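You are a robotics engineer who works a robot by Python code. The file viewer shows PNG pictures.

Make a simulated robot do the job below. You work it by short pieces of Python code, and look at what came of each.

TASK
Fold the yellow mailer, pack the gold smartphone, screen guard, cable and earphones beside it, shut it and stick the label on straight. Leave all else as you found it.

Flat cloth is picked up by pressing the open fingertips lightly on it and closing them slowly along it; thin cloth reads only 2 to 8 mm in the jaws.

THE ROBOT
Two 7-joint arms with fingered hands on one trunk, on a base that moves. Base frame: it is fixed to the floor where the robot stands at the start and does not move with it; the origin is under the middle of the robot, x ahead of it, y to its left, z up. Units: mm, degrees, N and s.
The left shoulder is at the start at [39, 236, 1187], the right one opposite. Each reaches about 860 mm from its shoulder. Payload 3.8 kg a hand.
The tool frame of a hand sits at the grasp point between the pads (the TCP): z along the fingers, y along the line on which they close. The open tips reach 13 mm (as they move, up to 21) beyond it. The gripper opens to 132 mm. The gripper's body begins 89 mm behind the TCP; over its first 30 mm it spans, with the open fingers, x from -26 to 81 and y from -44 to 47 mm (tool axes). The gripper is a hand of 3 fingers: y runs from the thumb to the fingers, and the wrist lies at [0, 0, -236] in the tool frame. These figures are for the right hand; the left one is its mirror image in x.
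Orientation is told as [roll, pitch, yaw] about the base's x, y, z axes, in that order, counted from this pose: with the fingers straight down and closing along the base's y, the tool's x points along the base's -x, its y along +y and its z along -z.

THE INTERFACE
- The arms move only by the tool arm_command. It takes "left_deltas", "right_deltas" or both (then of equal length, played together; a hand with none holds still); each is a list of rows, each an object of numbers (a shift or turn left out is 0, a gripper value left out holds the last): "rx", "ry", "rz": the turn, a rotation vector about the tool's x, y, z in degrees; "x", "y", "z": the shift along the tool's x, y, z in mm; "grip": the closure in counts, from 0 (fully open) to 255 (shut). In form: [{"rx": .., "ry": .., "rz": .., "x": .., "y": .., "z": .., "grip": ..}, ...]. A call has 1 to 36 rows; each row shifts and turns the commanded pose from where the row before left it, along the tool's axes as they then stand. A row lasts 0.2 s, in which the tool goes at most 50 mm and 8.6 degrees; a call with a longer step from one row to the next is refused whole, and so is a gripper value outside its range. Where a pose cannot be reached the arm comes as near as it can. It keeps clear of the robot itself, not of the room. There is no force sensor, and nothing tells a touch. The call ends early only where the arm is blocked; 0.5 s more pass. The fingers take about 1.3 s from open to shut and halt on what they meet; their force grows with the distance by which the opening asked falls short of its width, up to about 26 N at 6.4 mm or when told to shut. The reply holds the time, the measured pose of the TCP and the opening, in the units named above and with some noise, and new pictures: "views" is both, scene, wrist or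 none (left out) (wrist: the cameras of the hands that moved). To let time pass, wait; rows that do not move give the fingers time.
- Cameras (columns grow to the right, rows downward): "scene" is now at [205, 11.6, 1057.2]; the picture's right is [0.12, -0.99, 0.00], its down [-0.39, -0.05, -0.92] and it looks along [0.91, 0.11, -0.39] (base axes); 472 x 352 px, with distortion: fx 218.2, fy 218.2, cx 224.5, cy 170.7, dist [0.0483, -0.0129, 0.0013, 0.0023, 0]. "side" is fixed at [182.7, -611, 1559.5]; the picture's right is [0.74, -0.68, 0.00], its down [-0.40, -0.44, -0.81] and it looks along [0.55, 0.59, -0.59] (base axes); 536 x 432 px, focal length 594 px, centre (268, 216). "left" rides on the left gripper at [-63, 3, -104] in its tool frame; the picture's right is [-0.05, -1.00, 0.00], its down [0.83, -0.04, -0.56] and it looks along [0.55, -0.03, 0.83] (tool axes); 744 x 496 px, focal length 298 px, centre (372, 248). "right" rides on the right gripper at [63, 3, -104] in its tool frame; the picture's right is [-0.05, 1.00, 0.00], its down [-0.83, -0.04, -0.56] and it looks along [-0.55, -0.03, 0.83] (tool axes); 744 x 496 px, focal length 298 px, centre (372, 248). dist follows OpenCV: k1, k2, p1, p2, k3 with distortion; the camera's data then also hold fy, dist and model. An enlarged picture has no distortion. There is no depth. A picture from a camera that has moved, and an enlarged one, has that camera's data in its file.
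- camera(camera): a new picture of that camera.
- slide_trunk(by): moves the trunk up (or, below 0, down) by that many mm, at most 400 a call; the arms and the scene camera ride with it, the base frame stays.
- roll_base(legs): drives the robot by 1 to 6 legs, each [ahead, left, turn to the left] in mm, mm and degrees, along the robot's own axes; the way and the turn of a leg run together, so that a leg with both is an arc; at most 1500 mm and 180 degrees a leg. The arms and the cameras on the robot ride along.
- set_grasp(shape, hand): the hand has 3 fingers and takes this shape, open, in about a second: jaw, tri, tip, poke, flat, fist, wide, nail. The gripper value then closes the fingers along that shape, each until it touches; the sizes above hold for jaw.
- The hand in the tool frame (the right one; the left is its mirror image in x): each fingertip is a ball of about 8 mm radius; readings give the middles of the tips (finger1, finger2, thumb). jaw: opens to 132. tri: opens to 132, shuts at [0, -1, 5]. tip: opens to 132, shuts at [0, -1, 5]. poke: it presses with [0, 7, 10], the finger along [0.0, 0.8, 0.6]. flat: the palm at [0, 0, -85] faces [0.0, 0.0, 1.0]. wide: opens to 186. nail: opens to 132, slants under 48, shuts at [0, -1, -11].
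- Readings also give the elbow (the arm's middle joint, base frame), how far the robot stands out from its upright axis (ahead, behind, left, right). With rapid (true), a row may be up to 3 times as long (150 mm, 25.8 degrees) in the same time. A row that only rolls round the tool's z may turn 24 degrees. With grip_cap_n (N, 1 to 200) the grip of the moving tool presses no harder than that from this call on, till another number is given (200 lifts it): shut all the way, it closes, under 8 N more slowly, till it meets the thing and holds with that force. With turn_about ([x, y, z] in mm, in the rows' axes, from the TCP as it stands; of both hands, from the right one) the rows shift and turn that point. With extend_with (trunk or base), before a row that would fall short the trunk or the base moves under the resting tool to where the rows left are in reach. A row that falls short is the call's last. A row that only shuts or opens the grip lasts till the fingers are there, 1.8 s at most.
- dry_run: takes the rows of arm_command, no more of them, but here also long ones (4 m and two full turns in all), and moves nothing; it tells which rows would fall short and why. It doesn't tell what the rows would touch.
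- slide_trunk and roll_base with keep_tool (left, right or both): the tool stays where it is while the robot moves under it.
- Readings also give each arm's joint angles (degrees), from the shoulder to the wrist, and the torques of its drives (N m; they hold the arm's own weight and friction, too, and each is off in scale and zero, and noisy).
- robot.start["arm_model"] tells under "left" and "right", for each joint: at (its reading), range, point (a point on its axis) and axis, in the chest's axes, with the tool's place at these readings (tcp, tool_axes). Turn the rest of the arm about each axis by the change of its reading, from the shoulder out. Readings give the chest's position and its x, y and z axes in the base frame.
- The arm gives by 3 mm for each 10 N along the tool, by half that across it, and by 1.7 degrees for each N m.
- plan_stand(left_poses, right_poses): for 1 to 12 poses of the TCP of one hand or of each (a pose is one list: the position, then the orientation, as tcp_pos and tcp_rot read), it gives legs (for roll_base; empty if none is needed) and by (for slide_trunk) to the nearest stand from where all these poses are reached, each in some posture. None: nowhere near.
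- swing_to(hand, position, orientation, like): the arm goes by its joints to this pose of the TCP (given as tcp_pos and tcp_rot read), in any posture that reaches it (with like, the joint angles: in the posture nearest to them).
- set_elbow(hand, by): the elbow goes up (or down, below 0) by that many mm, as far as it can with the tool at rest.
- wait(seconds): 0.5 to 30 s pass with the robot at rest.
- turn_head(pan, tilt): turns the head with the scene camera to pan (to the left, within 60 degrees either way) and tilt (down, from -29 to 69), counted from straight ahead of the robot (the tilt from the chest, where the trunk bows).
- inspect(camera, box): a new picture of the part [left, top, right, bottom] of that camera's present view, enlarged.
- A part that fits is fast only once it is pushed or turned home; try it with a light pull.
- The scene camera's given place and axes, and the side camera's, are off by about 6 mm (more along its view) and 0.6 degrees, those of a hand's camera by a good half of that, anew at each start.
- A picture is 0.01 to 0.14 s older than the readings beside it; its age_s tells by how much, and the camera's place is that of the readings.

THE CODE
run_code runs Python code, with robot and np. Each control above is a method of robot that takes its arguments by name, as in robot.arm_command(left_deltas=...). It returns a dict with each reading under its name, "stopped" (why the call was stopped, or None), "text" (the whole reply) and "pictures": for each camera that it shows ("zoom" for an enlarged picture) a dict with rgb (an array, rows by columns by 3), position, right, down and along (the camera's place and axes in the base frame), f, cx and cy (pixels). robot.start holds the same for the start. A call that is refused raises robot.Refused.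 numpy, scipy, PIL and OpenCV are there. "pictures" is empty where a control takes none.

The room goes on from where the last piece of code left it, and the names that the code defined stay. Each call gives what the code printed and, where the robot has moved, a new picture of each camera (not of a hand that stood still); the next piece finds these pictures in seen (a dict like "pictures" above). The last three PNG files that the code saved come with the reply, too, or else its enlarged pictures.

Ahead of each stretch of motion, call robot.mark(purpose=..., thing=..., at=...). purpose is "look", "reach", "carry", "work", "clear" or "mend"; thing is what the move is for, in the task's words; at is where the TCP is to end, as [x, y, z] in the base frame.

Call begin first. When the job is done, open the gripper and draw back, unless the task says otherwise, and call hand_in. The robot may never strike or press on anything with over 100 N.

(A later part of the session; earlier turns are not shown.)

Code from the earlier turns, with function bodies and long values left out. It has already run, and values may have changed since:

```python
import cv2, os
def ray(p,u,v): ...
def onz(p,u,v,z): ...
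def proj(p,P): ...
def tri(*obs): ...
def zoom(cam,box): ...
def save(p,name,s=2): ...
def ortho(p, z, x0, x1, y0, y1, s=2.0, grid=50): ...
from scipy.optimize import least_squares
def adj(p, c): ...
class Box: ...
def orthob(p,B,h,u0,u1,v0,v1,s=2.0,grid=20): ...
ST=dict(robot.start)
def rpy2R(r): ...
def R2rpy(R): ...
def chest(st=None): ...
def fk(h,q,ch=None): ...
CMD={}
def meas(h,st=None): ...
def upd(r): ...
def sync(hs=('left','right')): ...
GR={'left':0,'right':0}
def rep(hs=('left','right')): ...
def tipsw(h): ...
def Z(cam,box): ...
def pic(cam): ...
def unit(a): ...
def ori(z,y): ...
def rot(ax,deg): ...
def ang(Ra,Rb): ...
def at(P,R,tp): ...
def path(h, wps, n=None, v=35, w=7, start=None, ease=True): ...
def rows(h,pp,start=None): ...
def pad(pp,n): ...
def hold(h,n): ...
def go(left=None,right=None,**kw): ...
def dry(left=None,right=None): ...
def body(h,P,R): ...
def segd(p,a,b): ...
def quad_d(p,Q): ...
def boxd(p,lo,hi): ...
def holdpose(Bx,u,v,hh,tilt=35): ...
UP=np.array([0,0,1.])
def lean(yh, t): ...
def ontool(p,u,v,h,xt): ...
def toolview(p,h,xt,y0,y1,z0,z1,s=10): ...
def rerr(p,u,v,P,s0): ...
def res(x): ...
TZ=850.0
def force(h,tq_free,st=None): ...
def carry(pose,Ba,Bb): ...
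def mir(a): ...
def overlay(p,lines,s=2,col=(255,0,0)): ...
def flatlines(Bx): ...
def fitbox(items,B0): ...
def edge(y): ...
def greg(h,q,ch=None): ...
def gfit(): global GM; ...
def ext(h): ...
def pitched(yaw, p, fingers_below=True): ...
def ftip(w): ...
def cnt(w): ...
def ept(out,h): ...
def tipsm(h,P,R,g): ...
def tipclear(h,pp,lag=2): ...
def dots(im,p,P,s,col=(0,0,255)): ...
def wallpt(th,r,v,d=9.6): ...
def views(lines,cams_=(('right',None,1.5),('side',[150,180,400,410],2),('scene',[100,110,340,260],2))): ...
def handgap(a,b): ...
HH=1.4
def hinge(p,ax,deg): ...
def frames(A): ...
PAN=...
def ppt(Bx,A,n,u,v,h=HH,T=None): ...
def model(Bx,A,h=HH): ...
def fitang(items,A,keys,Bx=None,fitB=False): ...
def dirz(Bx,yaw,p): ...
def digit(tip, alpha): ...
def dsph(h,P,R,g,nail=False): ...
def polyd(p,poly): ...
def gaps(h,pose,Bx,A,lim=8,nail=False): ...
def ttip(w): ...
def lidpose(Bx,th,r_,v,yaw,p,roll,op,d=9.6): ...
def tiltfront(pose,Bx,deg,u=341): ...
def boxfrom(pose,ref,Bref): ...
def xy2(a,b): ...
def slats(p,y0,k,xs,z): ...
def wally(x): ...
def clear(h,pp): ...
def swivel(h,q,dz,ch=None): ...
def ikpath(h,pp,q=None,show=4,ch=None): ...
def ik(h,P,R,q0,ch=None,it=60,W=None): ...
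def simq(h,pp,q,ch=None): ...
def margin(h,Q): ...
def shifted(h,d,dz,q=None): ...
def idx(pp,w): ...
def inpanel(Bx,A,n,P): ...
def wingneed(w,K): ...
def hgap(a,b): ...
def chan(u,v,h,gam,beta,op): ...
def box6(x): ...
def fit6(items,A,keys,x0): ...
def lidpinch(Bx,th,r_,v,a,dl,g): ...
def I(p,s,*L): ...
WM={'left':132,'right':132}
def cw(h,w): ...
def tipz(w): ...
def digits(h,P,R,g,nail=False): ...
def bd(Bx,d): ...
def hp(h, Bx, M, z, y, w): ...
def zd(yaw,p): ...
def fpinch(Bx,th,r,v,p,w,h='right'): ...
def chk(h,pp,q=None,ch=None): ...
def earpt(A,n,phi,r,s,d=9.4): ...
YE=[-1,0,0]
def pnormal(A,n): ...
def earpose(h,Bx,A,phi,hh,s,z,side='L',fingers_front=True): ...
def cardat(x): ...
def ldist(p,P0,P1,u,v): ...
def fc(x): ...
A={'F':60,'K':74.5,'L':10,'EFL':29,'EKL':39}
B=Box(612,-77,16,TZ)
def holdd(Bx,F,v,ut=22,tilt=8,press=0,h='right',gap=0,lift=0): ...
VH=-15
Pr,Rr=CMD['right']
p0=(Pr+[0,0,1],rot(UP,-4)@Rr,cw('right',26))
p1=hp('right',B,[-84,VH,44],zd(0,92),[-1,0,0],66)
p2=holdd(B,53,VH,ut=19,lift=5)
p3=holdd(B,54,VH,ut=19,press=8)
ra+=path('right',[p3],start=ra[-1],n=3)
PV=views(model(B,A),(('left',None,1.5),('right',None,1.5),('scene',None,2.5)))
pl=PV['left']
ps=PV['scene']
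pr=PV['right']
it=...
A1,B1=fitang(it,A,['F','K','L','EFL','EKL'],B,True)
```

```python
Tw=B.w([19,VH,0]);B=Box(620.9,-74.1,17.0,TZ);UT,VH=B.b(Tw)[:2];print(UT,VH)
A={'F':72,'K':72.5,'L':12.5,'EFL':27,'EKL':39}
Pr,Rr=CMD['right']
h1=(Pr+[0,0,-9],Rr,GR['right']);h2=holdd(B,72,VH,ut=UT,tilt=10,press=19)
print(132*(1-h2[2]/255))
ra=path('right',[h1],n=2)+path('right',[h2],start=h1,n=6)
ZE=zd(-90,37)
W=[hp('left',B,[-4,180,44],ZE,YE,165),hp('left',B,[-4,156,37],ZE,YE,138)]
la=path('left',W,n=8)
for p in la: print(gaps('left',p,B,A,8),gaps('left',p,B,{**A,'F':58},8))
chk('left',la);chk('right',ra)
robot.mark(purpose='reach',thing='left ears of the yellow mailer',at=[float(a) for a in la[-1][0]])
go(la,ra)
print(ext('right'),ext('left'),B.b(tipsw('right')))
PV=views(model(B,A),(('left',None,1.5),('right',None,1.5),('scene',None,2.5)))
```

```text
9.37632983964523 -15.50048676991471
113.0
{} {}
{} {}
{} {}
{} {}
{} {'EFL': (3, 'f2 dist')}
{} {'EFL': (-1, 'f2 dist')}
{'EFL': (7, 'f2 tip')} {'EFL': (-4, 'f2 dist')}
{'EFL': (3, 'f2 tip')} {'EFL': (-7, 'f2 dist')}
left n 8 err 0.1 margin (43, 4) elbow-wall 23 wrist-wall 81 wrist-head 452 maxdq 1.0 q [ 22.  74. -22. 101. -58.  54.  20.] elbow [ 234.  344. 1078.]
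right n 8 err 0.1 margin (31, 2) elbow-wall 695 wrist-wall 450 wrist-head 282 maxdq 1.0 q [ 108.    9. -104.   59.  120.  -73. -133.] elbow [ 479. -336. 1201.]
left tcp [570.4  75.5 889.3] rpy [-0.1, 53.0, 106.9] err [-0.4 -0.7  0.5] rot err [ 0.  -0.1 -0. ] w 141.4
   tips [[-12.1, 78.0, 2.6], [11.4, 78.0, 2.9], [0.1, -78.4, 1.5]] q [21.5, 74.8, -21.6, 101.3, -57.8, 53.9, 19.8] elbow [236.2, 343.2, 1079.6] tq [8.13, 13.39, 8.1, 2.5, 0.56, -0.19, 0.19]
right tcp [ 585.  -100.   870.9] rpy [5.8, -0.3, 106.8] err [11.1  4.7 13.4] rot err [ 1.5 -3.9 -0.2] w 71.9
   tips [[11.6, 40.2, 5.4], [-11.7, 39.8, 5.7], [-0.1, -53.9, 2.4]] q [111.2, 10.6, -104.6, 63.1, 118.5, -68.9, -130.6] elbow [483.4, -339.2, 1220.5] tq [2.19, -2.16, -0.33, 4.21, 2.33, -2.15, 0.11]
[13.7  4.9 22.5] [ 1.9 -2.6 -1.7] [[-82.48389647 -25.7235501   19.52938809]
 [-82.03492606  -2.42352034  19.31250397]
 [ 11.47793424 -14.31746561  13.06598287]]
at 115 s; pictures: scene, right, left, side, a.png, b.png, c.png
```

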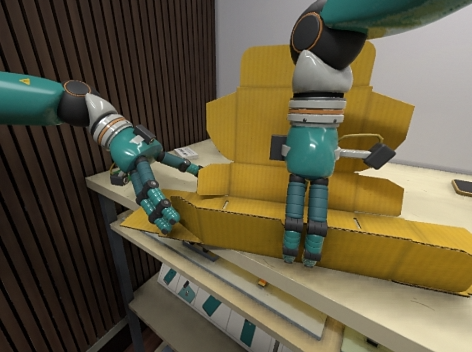

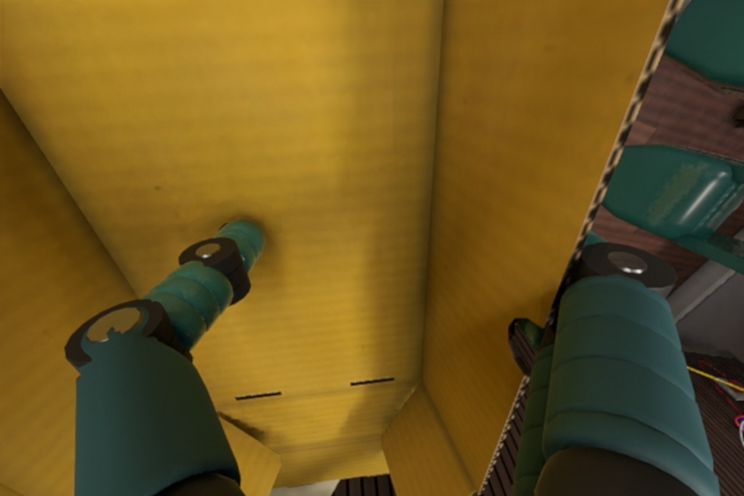

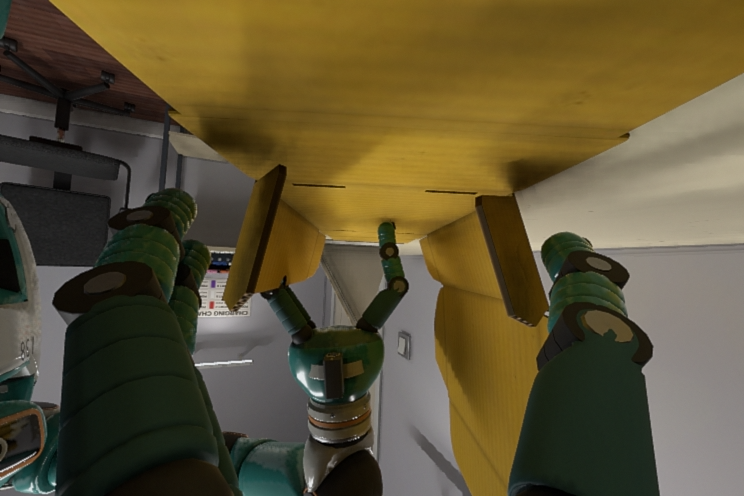

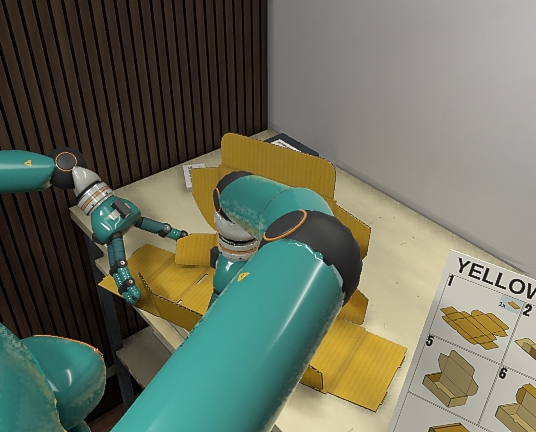

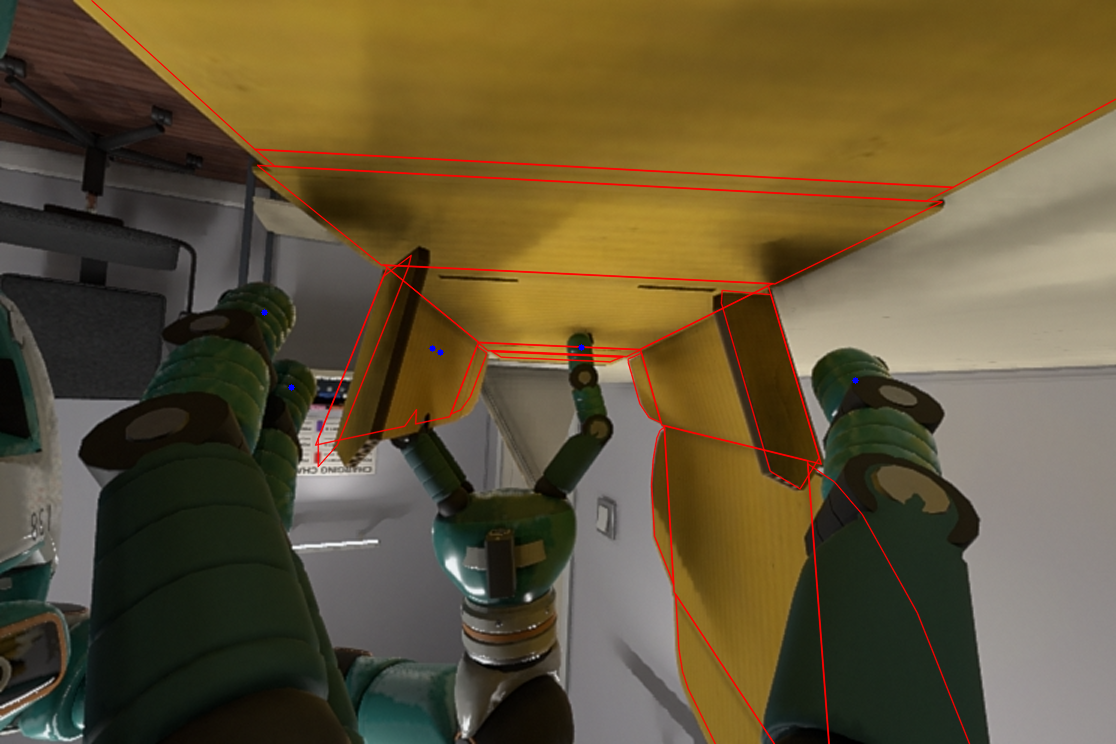

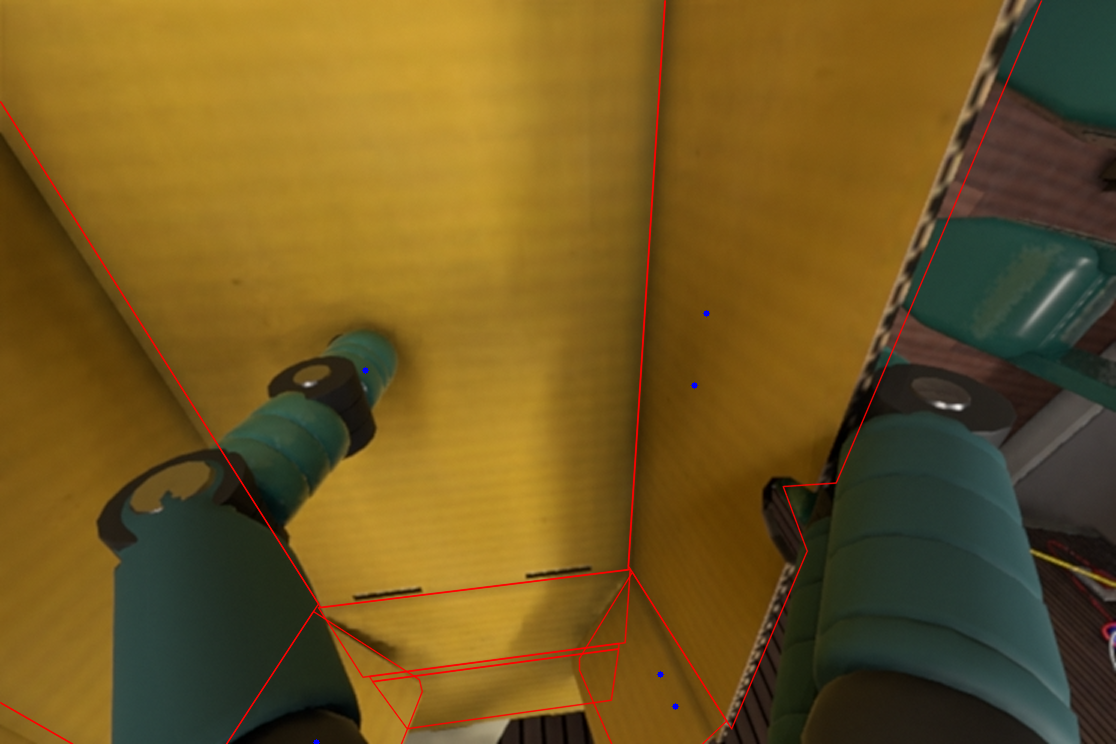

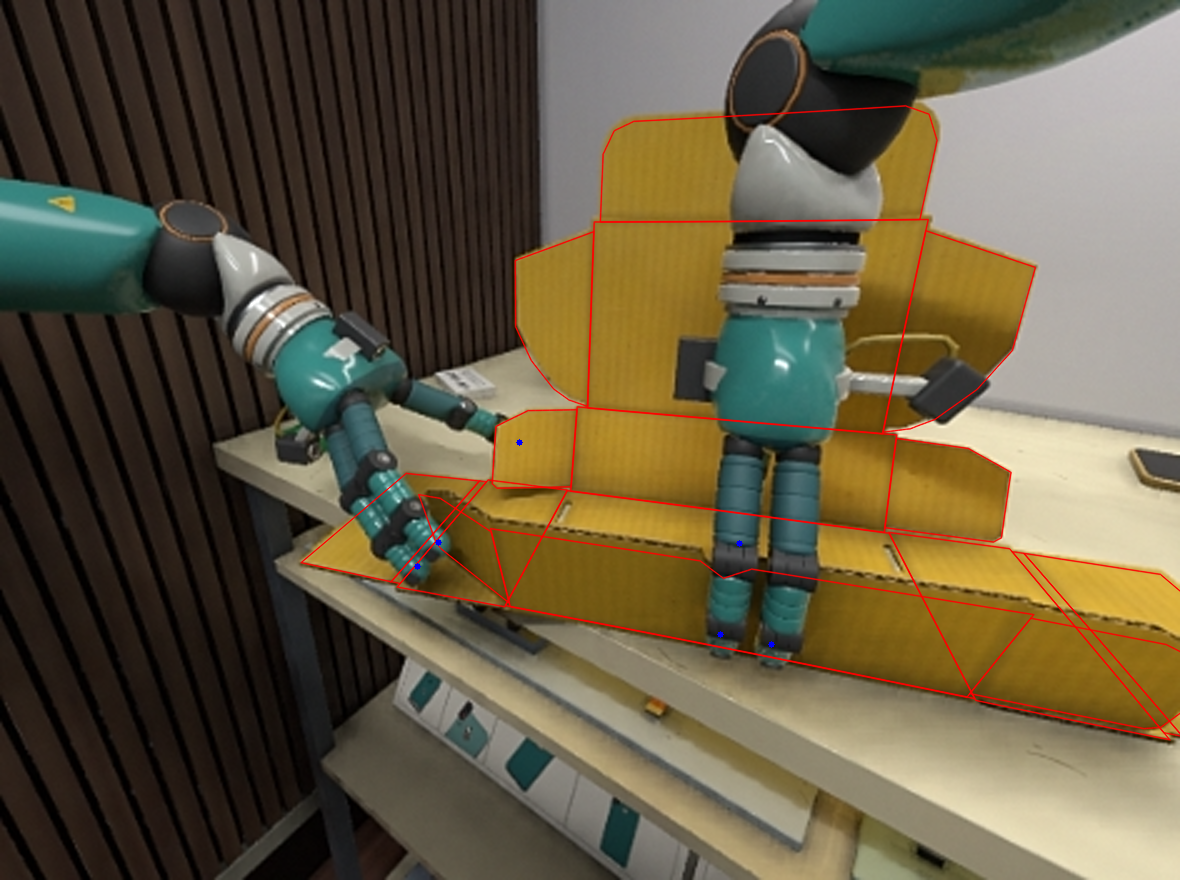

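```python
A.update(F=77)
W=[hp('left',B,[-1,149,37],ZE,YE,128),hp('left',B,[1,146,37],ZE,YE,95),hp('left',B,[2,138,37],ZE,YE,68)]
la=path('left',W,n=7)
robot.mark(purpose='work',thing='left ears of the yellow mailer',at=[float(a) for a in la[-1][0]])
go(la,grip_cap_n=8)
print(ext('right'),ext('left'),B.b(tipsw('left')),B.b(tipsw('right')))
A.update(EFL=66,EKL=66)
PV=views(model(B,A),(('left',None,1.5),('right',None,1.5),('scene',[100,120,300,270],2)))
```

```text
left tcp [578.4  62.1 891.9] rpy [-0.3, 53.0, 106.7] err [-3.   0.2  2.2] rot err [ 0.1 -0.2 -0.1] w 99.9
   tips [[-11.7, 53.4, 6.5], [11.5, 57.2, 5.9], [-0.2, -56.2, 6.5]] q [24.9, 73.3, -23.8, 101.1, -59.8, 53.5, 22.4] elbow [246.1, 338.3, 1075.7] tq [8.83, 12.54, 8.44, 2.85, 0.77, -0.48, 0.19]
[-0.8 -2.1 28.5] [ 0.9 -1.2 -1.8] [[-54.1779104  144.5807786   28.47595274]
 [-58.05162711 131.1020525   47.35340653]
 [ 55.38524712 137.54444693  38.00561966]] [[-114.51507498  -26.94008304   24.39747619]
 [-112.91676405   -2.24654911   24.16341582]
 [  11.83901385  -14.63130902   11.02592731]]
at 119 s; pictures: scene, right, left, side, a.png, b.png, c.png
```

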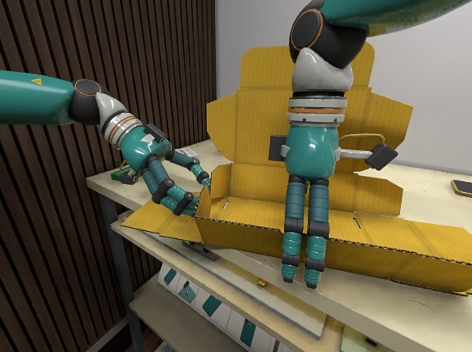

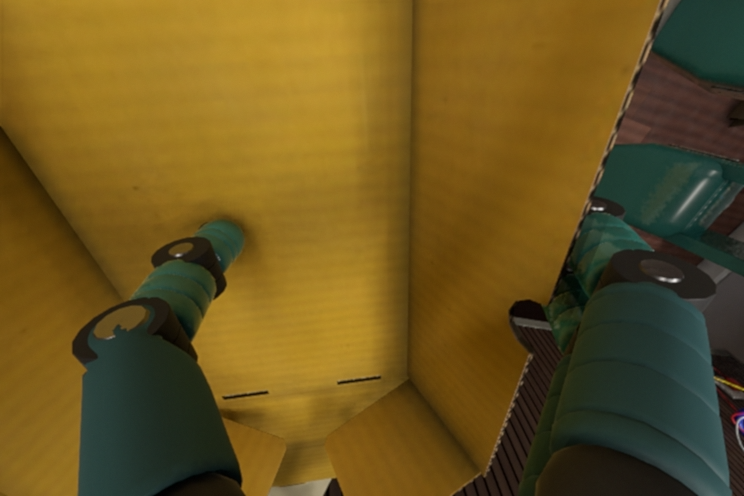

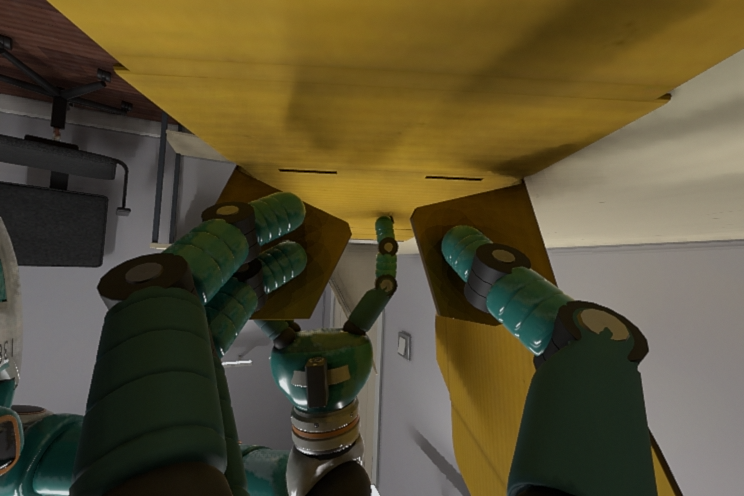

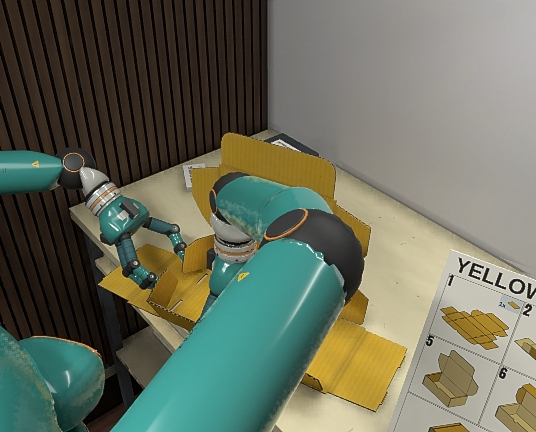

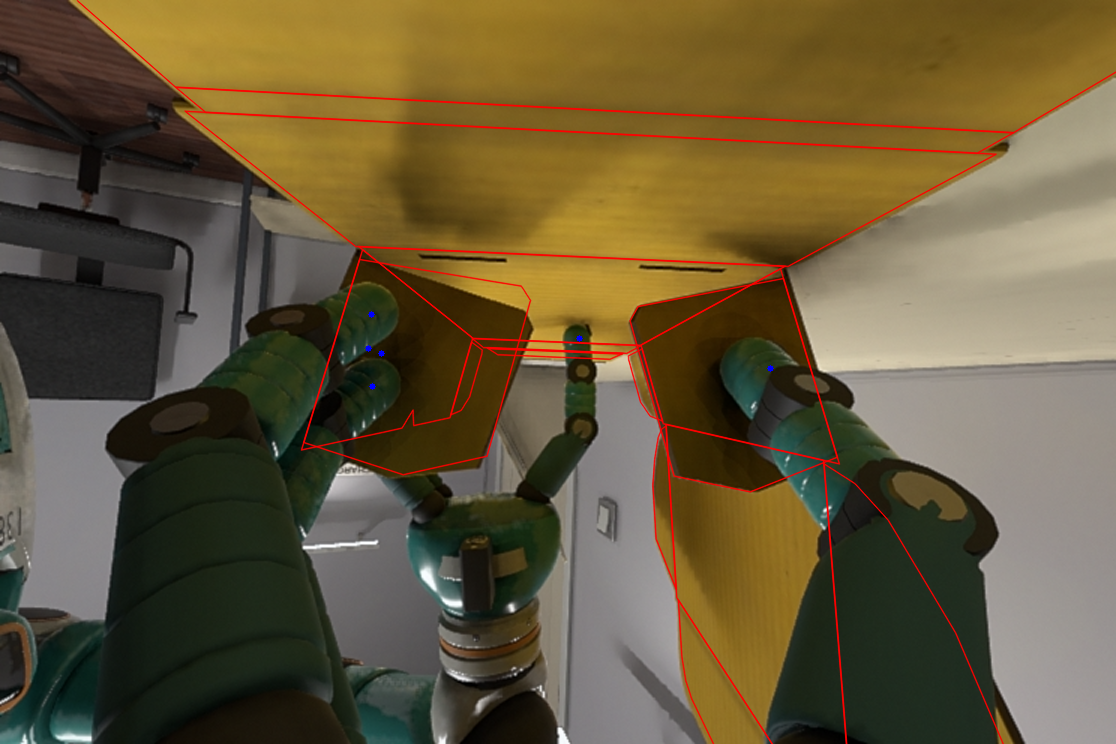

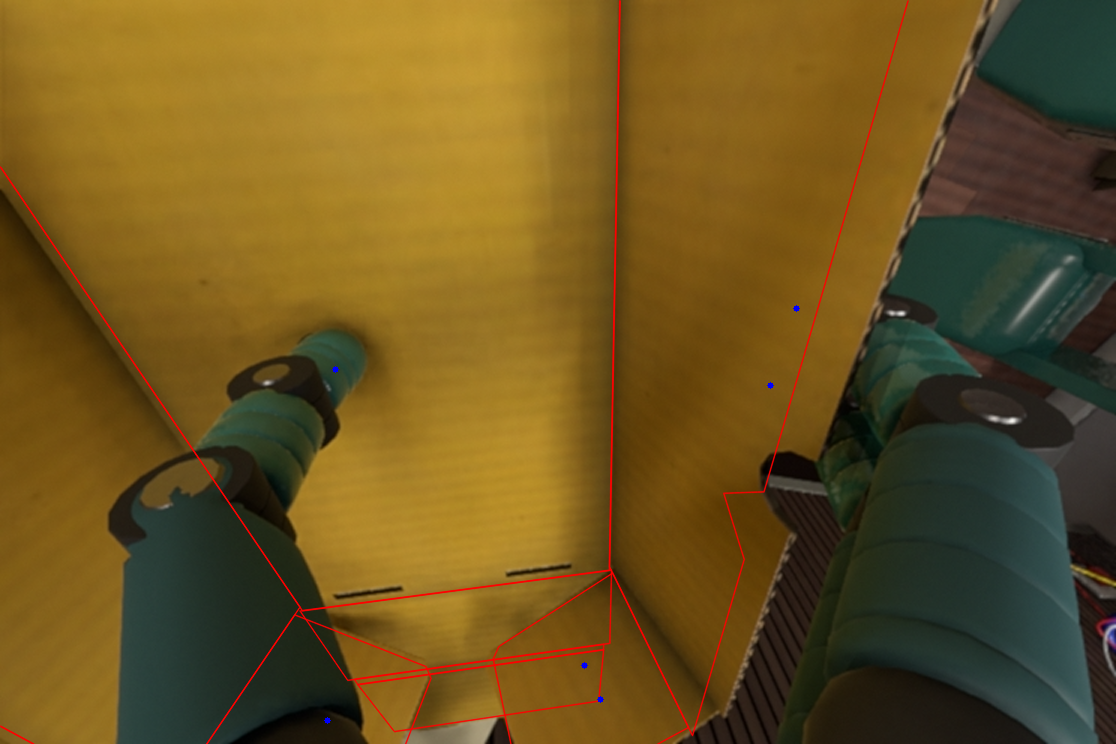

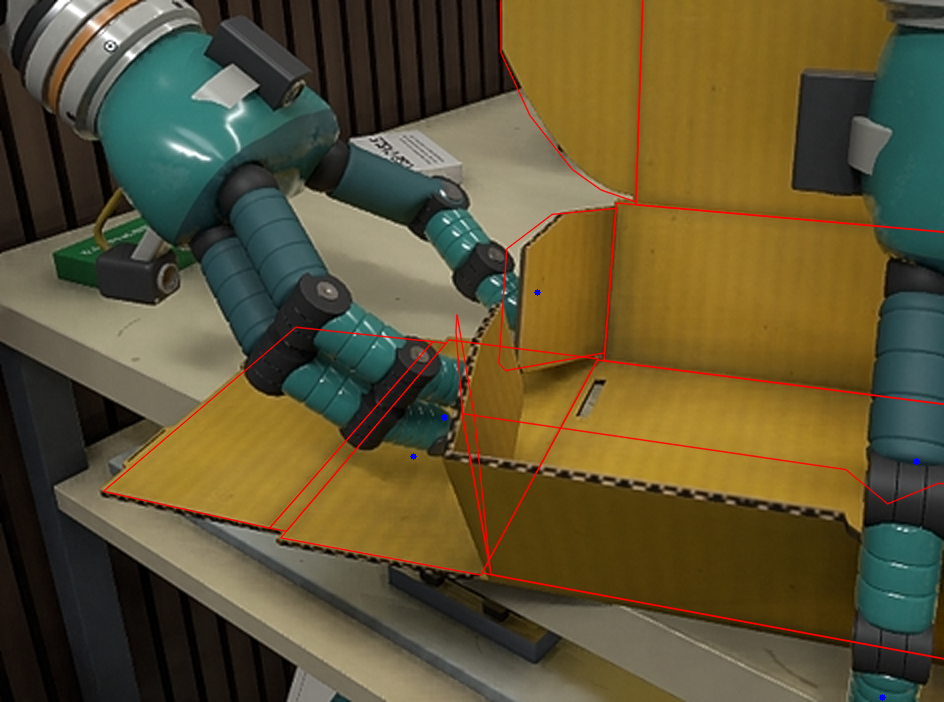

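```python
def fresh():
    r=robot.camera(camera='side');upd(r);return r
r=fresh();rep()
print(ext('right'),ext('left'),B.b(tipsw('left')),B.b(tipsw('right')))
PV=views(model(B,A),(('left',None,1.5),))
pl=PV['left']
```

```text
left tcp [578.4  62.1 891.9] rpy [-0.3, 53.0, 106.7] err [-3.   0.2  2.2] rot err [ 0.1 -0.2 -0.1] w 99.9
   tips [[-11.7, 53.4, 6.5], [11.5, 57.2, 5.9], [-0.2, -56.2, 6.5]] q [24.9, 73.3, -23.8, 101.1, -59.8, 53.5, 22.4] elbow [246.1, 338.3, 1075.7] tq [8.83, 12.54, 8.44, 2.85, 0.77, -0.48, 0.19]
right tcp [ 577.2 -102.9  872.2] rpy [6.3, -0.3, 106.7] err [ 3.3  1.8 14.7] rot err [ 1.4 -3.5 -0.3] w 108.2
   tips [[12.5, 64.1, 4.8], [-12.2, 62.6, 5.0], [-0.4, -62.9, 4.3]] q [111.5, 11.1, -104.6, 64.8, 118.6, -68.8, -129.5] elbow [478.1, -341.5, 1221.6] tq [4.11, 0.42, -1.03, -0.22, -0.14, 0.92, -0.03]
[-0.8 -2.1 28.5] [ 0.9 -1.2 -1.8] [[-54.1779104  144.5807786   28.47595274]
 [-58.05162711 131.1020525   47.35340653]
 [ 55.38524712 137.54444693  38.00561966]] [[-114.51507498  -26.94008304   24.39747619]
 [-112.91676405   -2.24654911   24.16341582]
 [  11.83901385  -14.63130902   11.02592731]]
at 119 s; pictures: a.png
```

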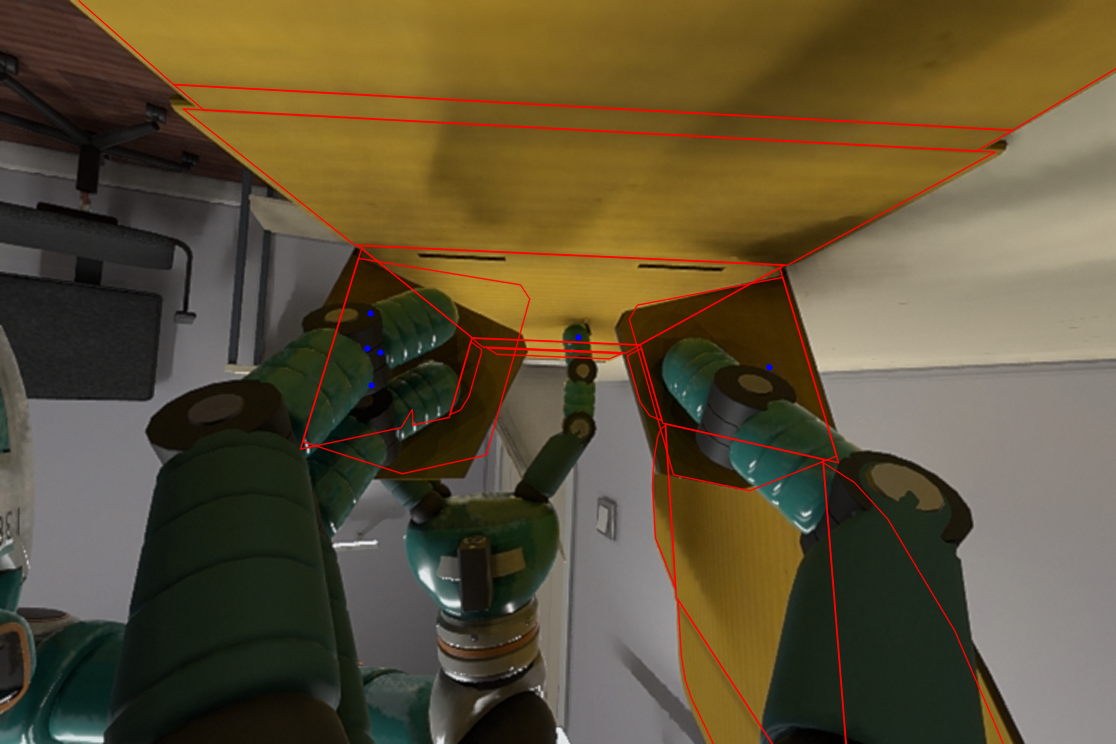

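```python
def fresh(t=0.5):
    upd(robot.wait(seconds=t));rep()
fresh()
print(ext('right'),ext('left'),B.b(tipsw('left')),B.b(tipsw('right')))
A.update(F=65,EFL=72,EKL=70)
PV=views(model(B,A),(('left',None,1.5),))
```

```text
left tcp [578.1  62.3 892.4] rpy [-0.4, 53.0, 106.6] err [-3.3  0.4  2.7] rot err [ 0.1 -0.2 -0.1] w 63.0
   tips [[-12.5, 39.5, 6.0], [12.6, 40.5, 5.1], [0.3, -40.0, 3.5]] q [24.8, 73.5, -23.7, 101.2, -59.8, 53.4, 22.4] elbow [246.0, 337.3, 1075.8] tq [8.91, 12.42, 7.96, 2.54, 0.64, -0.26, 0.17]
right tcp [ 576.8 -103.   872.5] rpy [6.0, -0.2, 106.6] err [ 2.9  1.7 15. ] rot err [ 1.3 -3.8 -0.4] w 111.9
   tips [[11.3, 65.8, 4.6], [-12.7, 64.9, 5.7], [0.5, -64.0, 3.6]] q [111.6, 11.2, -104.6, 65.0, 118.6, -68.7, -129.3] elbow [478.1, -341.5, 1221.6] tq [3.77, 0.29, -0.75, -0.72, -0.33, 1.08, -0.04]
[-1.7 -2.8 29. ] [ 1.2 -1.4 -1. ] [[-40.48900307 145.73963707  28.6402976 ]
 [-41.59571425 131.35463464  49.2234678 ]
 [ 38.95292408 139.92144919  40.7013465 ]] [[-116.6202911   -25.59110316   24.76371377]
 [-115.67264354   -1.59313327   23.65944694]
 [  12.64573458  -15.64947754   12.22821677]]
at 119 s; pictures: scene, left, side, a.png
```

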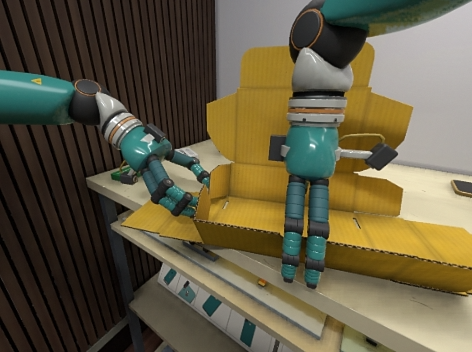

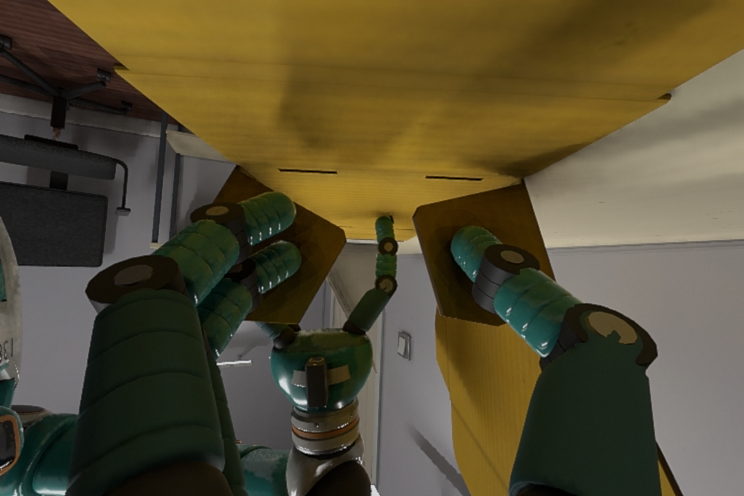

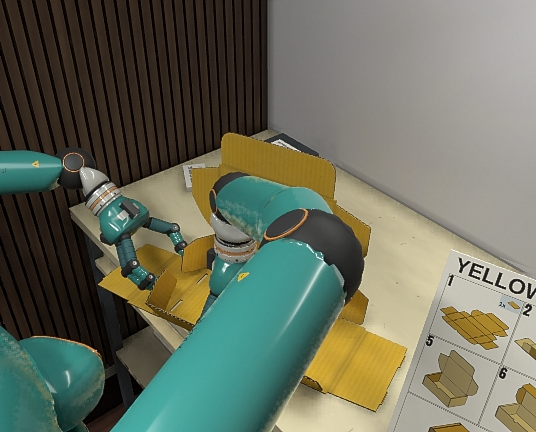

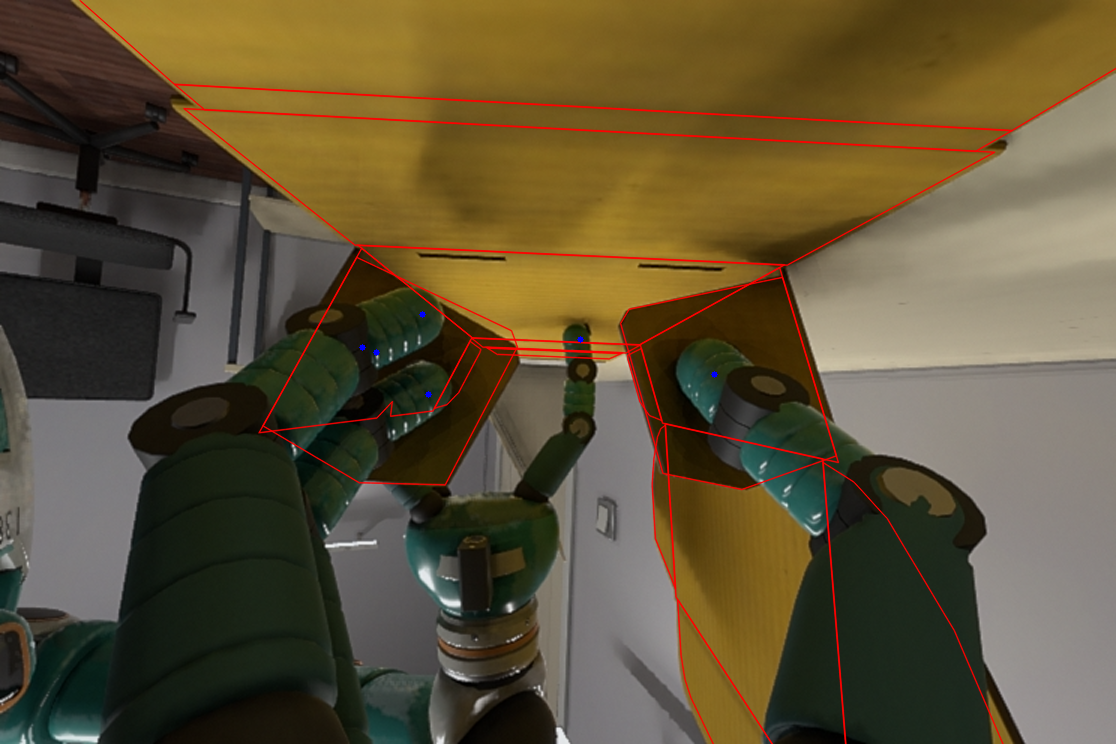

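```python
def sgap(h,pose,Bx,A,n,pre=''):
    # signed gap of the digits to the outer face of panel n (only where they are over the panel)
    Ti=np.linalg.inv(frames(A)[n]);o=[]
    for c,r_,nm in dsph(h,*pose):
        if not nm.startswith(pre) or nm in('body','cam'): continue
        q=(Ti@np.r_[Bx.b(c),1])[:3]
        if cv2.pointPolygonTest(np.array(PAN[n],np.float32),(float(q[0]),float(q[1])),False)>=0: o.append((-q[2]-r_,nm))
    return min(o) if o else (50,'')
def earfix(phi,w,hh,x0):
    Ax={**A,'EFL':phi,'EKL':phi}
    f=lambda x:[sgap('left',hp('left',B,[x[0],x[1],hh],ZE,YE,w),B,Ax,n,p)[0] for n,p in(('EFL','f'),('EKL','th'))]
    s=least_squares(f,x0,diff_step=None);return s.x,s.fun
for phi,v0 in ((110,105),(125,95),(139,82)):
    x,e=earfix(phi,63,38,[0,v0]);print(phi,np.round(x,1),np.round(e,1),gaps('left',hp('left',B,[*x,38],ZE,YE,63),B,{**A,'EFL':phi,'EKL':phi},8))
g=GR['left']
W=[(*hp('left',B,[x[0],110,38],ZE,YE,63)[:2],g),(*hp('left',B,[x[0],x[1],38],ZE,YE,63)[:2],g)]
la=path('left',W,n=7);la=pad(la,9)
print(hgap(la[-1],(*meas('right'),GR['right'])));chk('left',la)
robot.mark(purpose='work',thing='left ears of the yellow mailer',at=[float(a) for a in la[-1][0]])
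go(la)
print(ext('right'),ext('left'),B.b(tipsw('left')))
A.update(EFL=137,EKL=137)
PV=views(model(B,A),(('left',None,1.5),('right',None,1.5),('scene',[100,120,300,270],2)))
```

```text
110 [  6.9 110.6] [ 0. -0.] {'EKL': (0, 'th tip'), 'EFL': (0, 'f2 tip')}
125 [ 1.8 97.2] [0. 0.] {'EKL': (0, 'th tip'), 'EFL': (0, 'f2 tip')}
139 [-0.4 80.2] [ 0. -0.] {'EKL': (0, 'th tip'), 'EFL': (0, 'f2 tip')}
69
Traceback (most recent call last):
  File "code104", line 18, in <module>
    print(hgap(la[-1],(*meas('right'),GR['right'])));chk('left',la)
                                                     ~~~^^^^^^^^^^^
  File "code85", line 22, in chk
    W=np.array([fk(h,a,ch)[2][5] for a in Q]);sc=np.array(PV['scene']['position'])
                                                          ~~^^^^^^^^^
KeyError: 'scene'
at 119 s; pictures: none, as the robot has not moved
```

```python
SC=np.array(pic('scene')['position'])
def chk(h,pp,q=None,ch=None):
    Q,E,em=simq(h,pp,np.array(q if q is not None else ST[h+'_joint angles']),ch)
    W=np.array([fk(h,a,ch)[2][5] for a in Q])
    print(h,'n',len(pp),'err',round(em,1),'margin',margin(h,Q),'elbow-wall',round(min(wally(e[0])-e[1]-55 for e in E)),'wrist-wall',round(min(wally(e[0])-e[1]-50 for e in W)),'wrist-head',round(np.linalg.norm(W-SC,axis=1).min()),'maxdq',np.round(np.abs(np.diff(Q,axis=0)).max()) if len(Q)>1 else 0,'q',np.round(Q[-1]),'elbow',np.round(E[-1]))
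    return Q[-1]
W=[(*hp('left',B,[3,110,38],ZE,YE,63)[:2],g),(*hp('left',B,[0,81,38],ZE,YE,63)[:2],g)]
la=pad(path('left',W,n=7),9);chk('left',la)
robot.mark(purpose='work',thing='left ears of the yellow mailer',at=[float(a) for a in la[-1][0]])
go(la)
print(ext('right'),ext('left'),B.b(tipsw('left')))
A.update(EFL=137,EKL=137)
PV=views(model(B,A),(('left',None,1.5),('right',None,1.5),('scene',[100,120,300,270],2)))
```

```text
left n 9 err 0.0 margin (40, 4) elbow-wall 35 wrist-wall 125 wrist-head 405 maxdq 2.0 q [ 33.  69. -31. 103. -68.  50.  32.] elbow [ 276.  323. 1063.]
left tcp [596.    8.  891.6] rpy [-0.4, 53.0, 106.6] err [-0.2  1.2  0.9] rot err [ 0.1 -0.2 -0.1] w 65.1
   tips [[-11.7, 41.5, 5.0], [12.2, 40.8, 5.2], [0.0, -42.3, 4.2]] q [32.8, 68.9, -30.6, 103.1, -67.5, 49.8, 31.8] elbow [281.5, 326.9, 1062.9] tq [10.18, 11.06, 7.8, 2.84, 0.36, -0.35, 0.23]
[-4.1 -3.4 28.5] [ 0.8 -1.5 -0.4] [[-41.25167876  88.89885183  29.07260351]
 [-40.6518186   74.35511021  48.04257313]
 [ 42.49721752  82.37890259  39.25015888]]
at 122 s; pictures: scene, left, side, a.png, b.png, c.png
```

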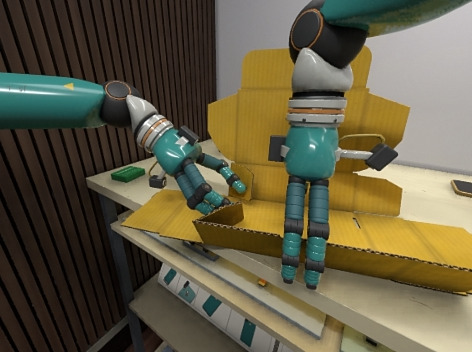

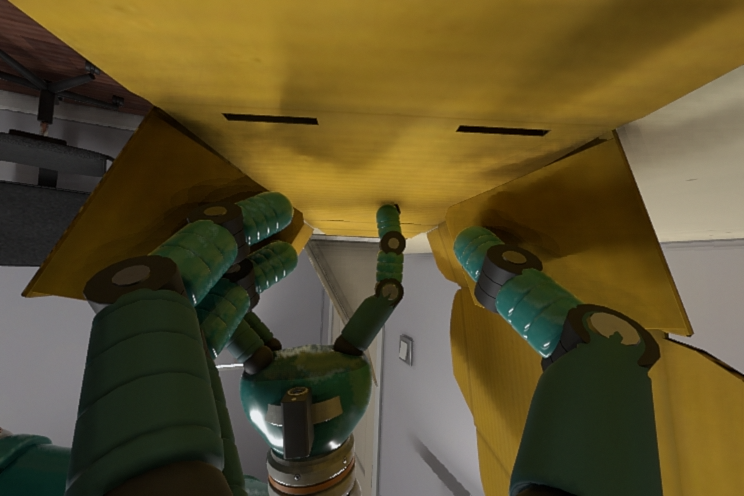

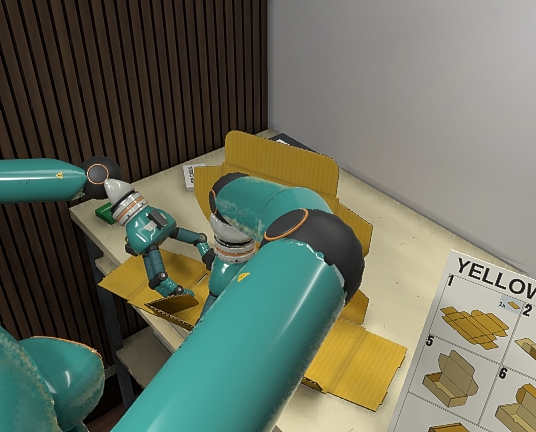

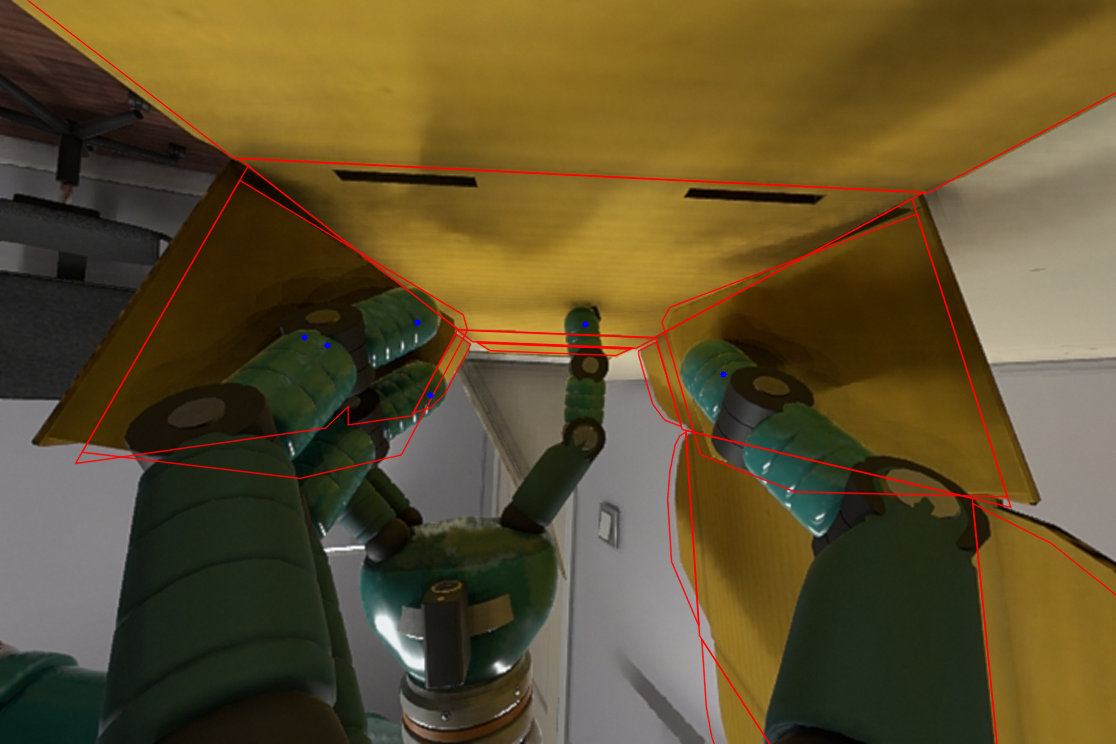

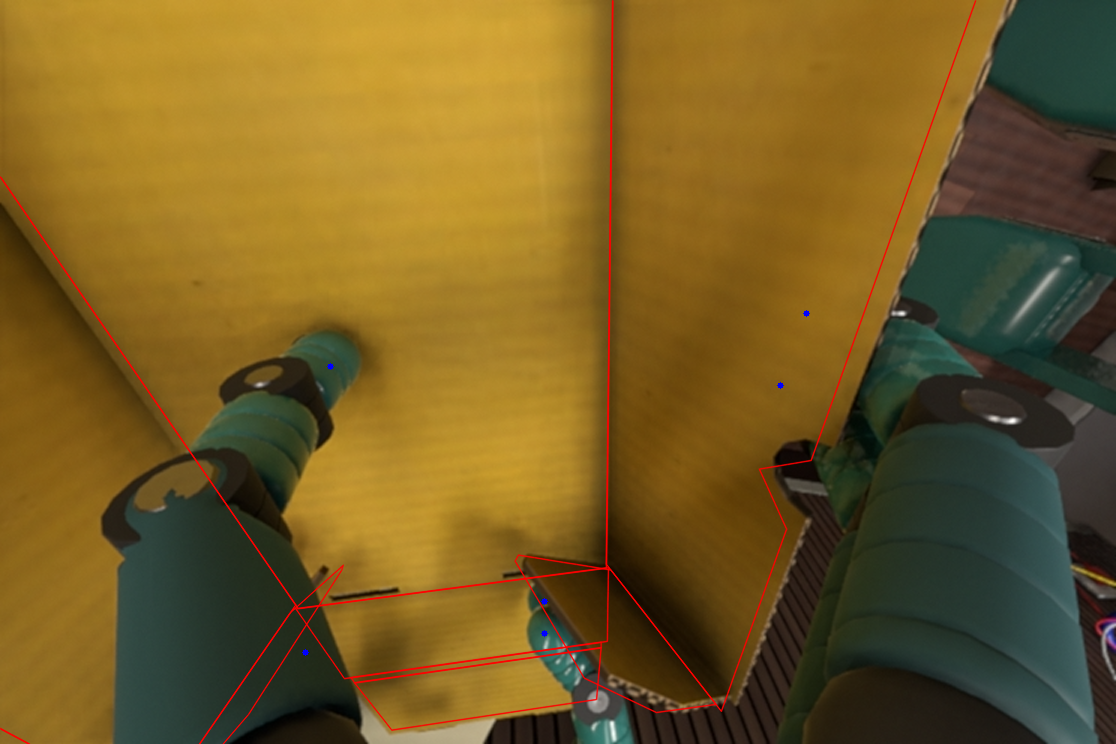

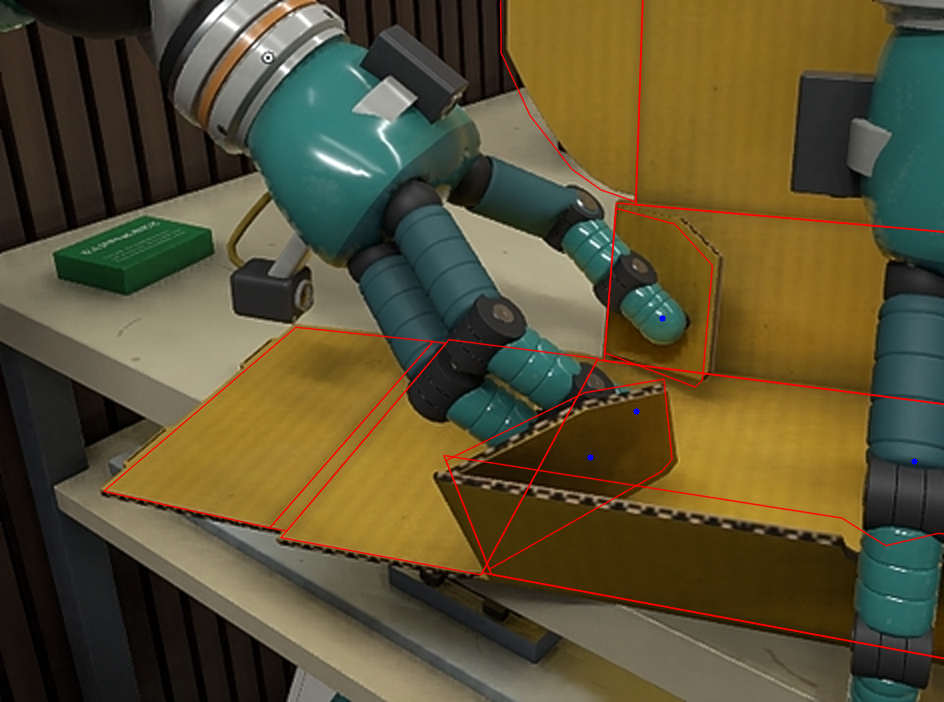

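```python
A.update(F=62,K=72,EFL=74,EKL=74)
def hz(h,Bx,M,psi,p,w,side=1,roll=0):
    # hand coming from the side (side=1: from the left, pointing -v), psi turns it to point +u; fingers in front
    z=zd(side*(-90+psi),p);y=np.cross(z,UP);y=y if y[0]<0 else -y
    y=rot(z,roll)@y
    return hp(h,Bx,M,z,y,w)
W=[hz('left',B,[0,135,42],0,37,63),hz('left',B,[-45,195,48],15,34,25),hz('left',B,[-100,232,15],33,27,6),hz('left',B,[-97,233,-25],35,24,6),hz('left',B,[-54,226,-27],35,24,6)]
la=path('left',W,v=32)
q=chk('left',la);clear('left',la)
for p in la: print(np.round(B.b(p[0])),gaps('left',p,B,A,10))
W2=[hz('left',B,[-46,208,40],33,25,6),hz('left',B,[-27,168,68],20,27,6),hz('left',B,[-10,134,62],6,28,6)]
lb=path('left',W2,start=la[-1],v=22)
q=chk('left',lb,q);clear('left',lb)
def flap(pose,h='left',sd='L',Bx=None,curl=0.22):
    Bx=Bx or B
    for th in np.arange(110,-2,-1.):
        c=min(th,45)*curl;Ax={**A,'S'+sd:th,'S1'+sd:c,'S2'+sd:c}
        gg=gaps(h,pose,Bx,Ax,0.01);gg={k:v for k,v in gg.items() if k in('S'+sd,'S1'+sd,'S2'+sd)}
        if gg: return th,gg
    return 0,{}
for p in lb: print(np.round(B.b(p[0])),flap(p))
```

```text
left n 11 err 0.0 margin (18, 4) elbow-wall 14 wrist-wall 99 wrist-head 420 maxdq 16.0 q [-21.  62.  -3. 115. -53.  19.   9.] elbow [  62.  325. 1038.]
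left clear {'card': 381, 'printer': 215, 'table': 22, 'wall': 101}
[  3. 106.  42.] {'EKL': (-7, 'th mid'), 'EFL': (-9, 'f2 mid')}
[  2. 131.  44.] {'EKL': (-7, 'th tip'), 'EFL': (-7, 'f2 dist')}
[ -7. 155.  46.] {'EFL': (4, 'f2 tip')}
[-27. 181.  49.] {}
[-49. 201.  50.] {}
[-76. 219.  43.] {}
[-98. 232.  28.] {}
[-102.  236.    6.] {}
[-100.  236.  -23.] {}
[-83. 234. -25.] {'S2L': (9, 'th mid')}
[-56. 229. -25.] {'S2L': (4, 'f2 dist')}
left n 9 err 0.0 margin (20, 4) elbow-wall 16 wrist-wall 110 wrist-head 410 maxdq 9.0 q [ 16.  75. -18. 106. -50.  44.  18.] elbow [ 213.  347. 1079.]
left clear {'card': 413, 'printer': 254, 'table': 20, 'wall': 112}
[-56. 228.  -9.] (np.float64(5.0), {'S2L': (-1, 'f2 dist')})
[-54. 225.   9.] (np.float64(15.0), {'S2L': (-1, 'f2 dist')})
[-51. 219.  28.] (np.float64(25.0), {'S2L': (-1, 'f2 dist')})
[-48. 210.  44.] (np.float64(34.0), {'S2L': (-1, 'f2 tip')})
[-41. 196.  59.] (np.float64(46.0), {'S2L': (-1, 'f2 tip')})
[-31. 177.  69.] (np.float64(59.0), {'S2L': (-1, 'f2 tip')})
[-23. 162.  70.] (np.float64(70.0), {'S2L': (-1, 'f2 tip')})
[-16. 149.  68.] (np.float64(80.0), {'S1L': (0, 'f2 tip'), 'S2L': (0, 'f2 tip')})
[-10. 138.  64.] (np.float64(88.0), {'SL': (0, 'f2 tip'), 'S1L': (-1, 'f2 tip')})
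at 122 s; pictures: none, as the robot has not moved
```

```python
W[0]=(*W[0][:2],GR['left'])
la=path('left',W,v=30)
robot.mark(purpose='reach',thing='left side wall of the yellow mailer',at=[float(a) for a in la[-1][0]])
go(la,grip_cap_n=12)
print(ext('right'),ext('left'),B.b(tipsw('left')))
PV=views(model(B,A),(('side',[60,200,260,360],2),('right',None,1.5),('scene',[60,130,300,310],2)))
```

```text
left tcp [499.9 128.3 826. ] rpy [-0.8, 66.3, 141.3] err [-0.  -0.5  1.2] rot err [ 0.1 -0.4  0. ] w 5.5
   tips [[-12.0, 9.9, 5.3], [11.6, 11.1, 5.3], [-0.1, -10.5, 3.9]] q [-20.5, 61.5, -2.6, 114.9, -55.5, 19.2, 10.8] elbow [62.7, 323.2, 1029.5] tq [1.17, 10.68, 6.86, 3.94, 0.3, -0.11, 0.2]
[-4.4 -3.4 29.1] [ 5.1 -3.8 -3. ] [[-64.56552764 223.26774441 -37.17362615]
 [-60.20251378 214.74256382 -15.57072343]
 [-45.90476783 232.07451136 -25.60008308]]
at 125 s; pictures: scene, left, side, a.png, b.png, c.png
```

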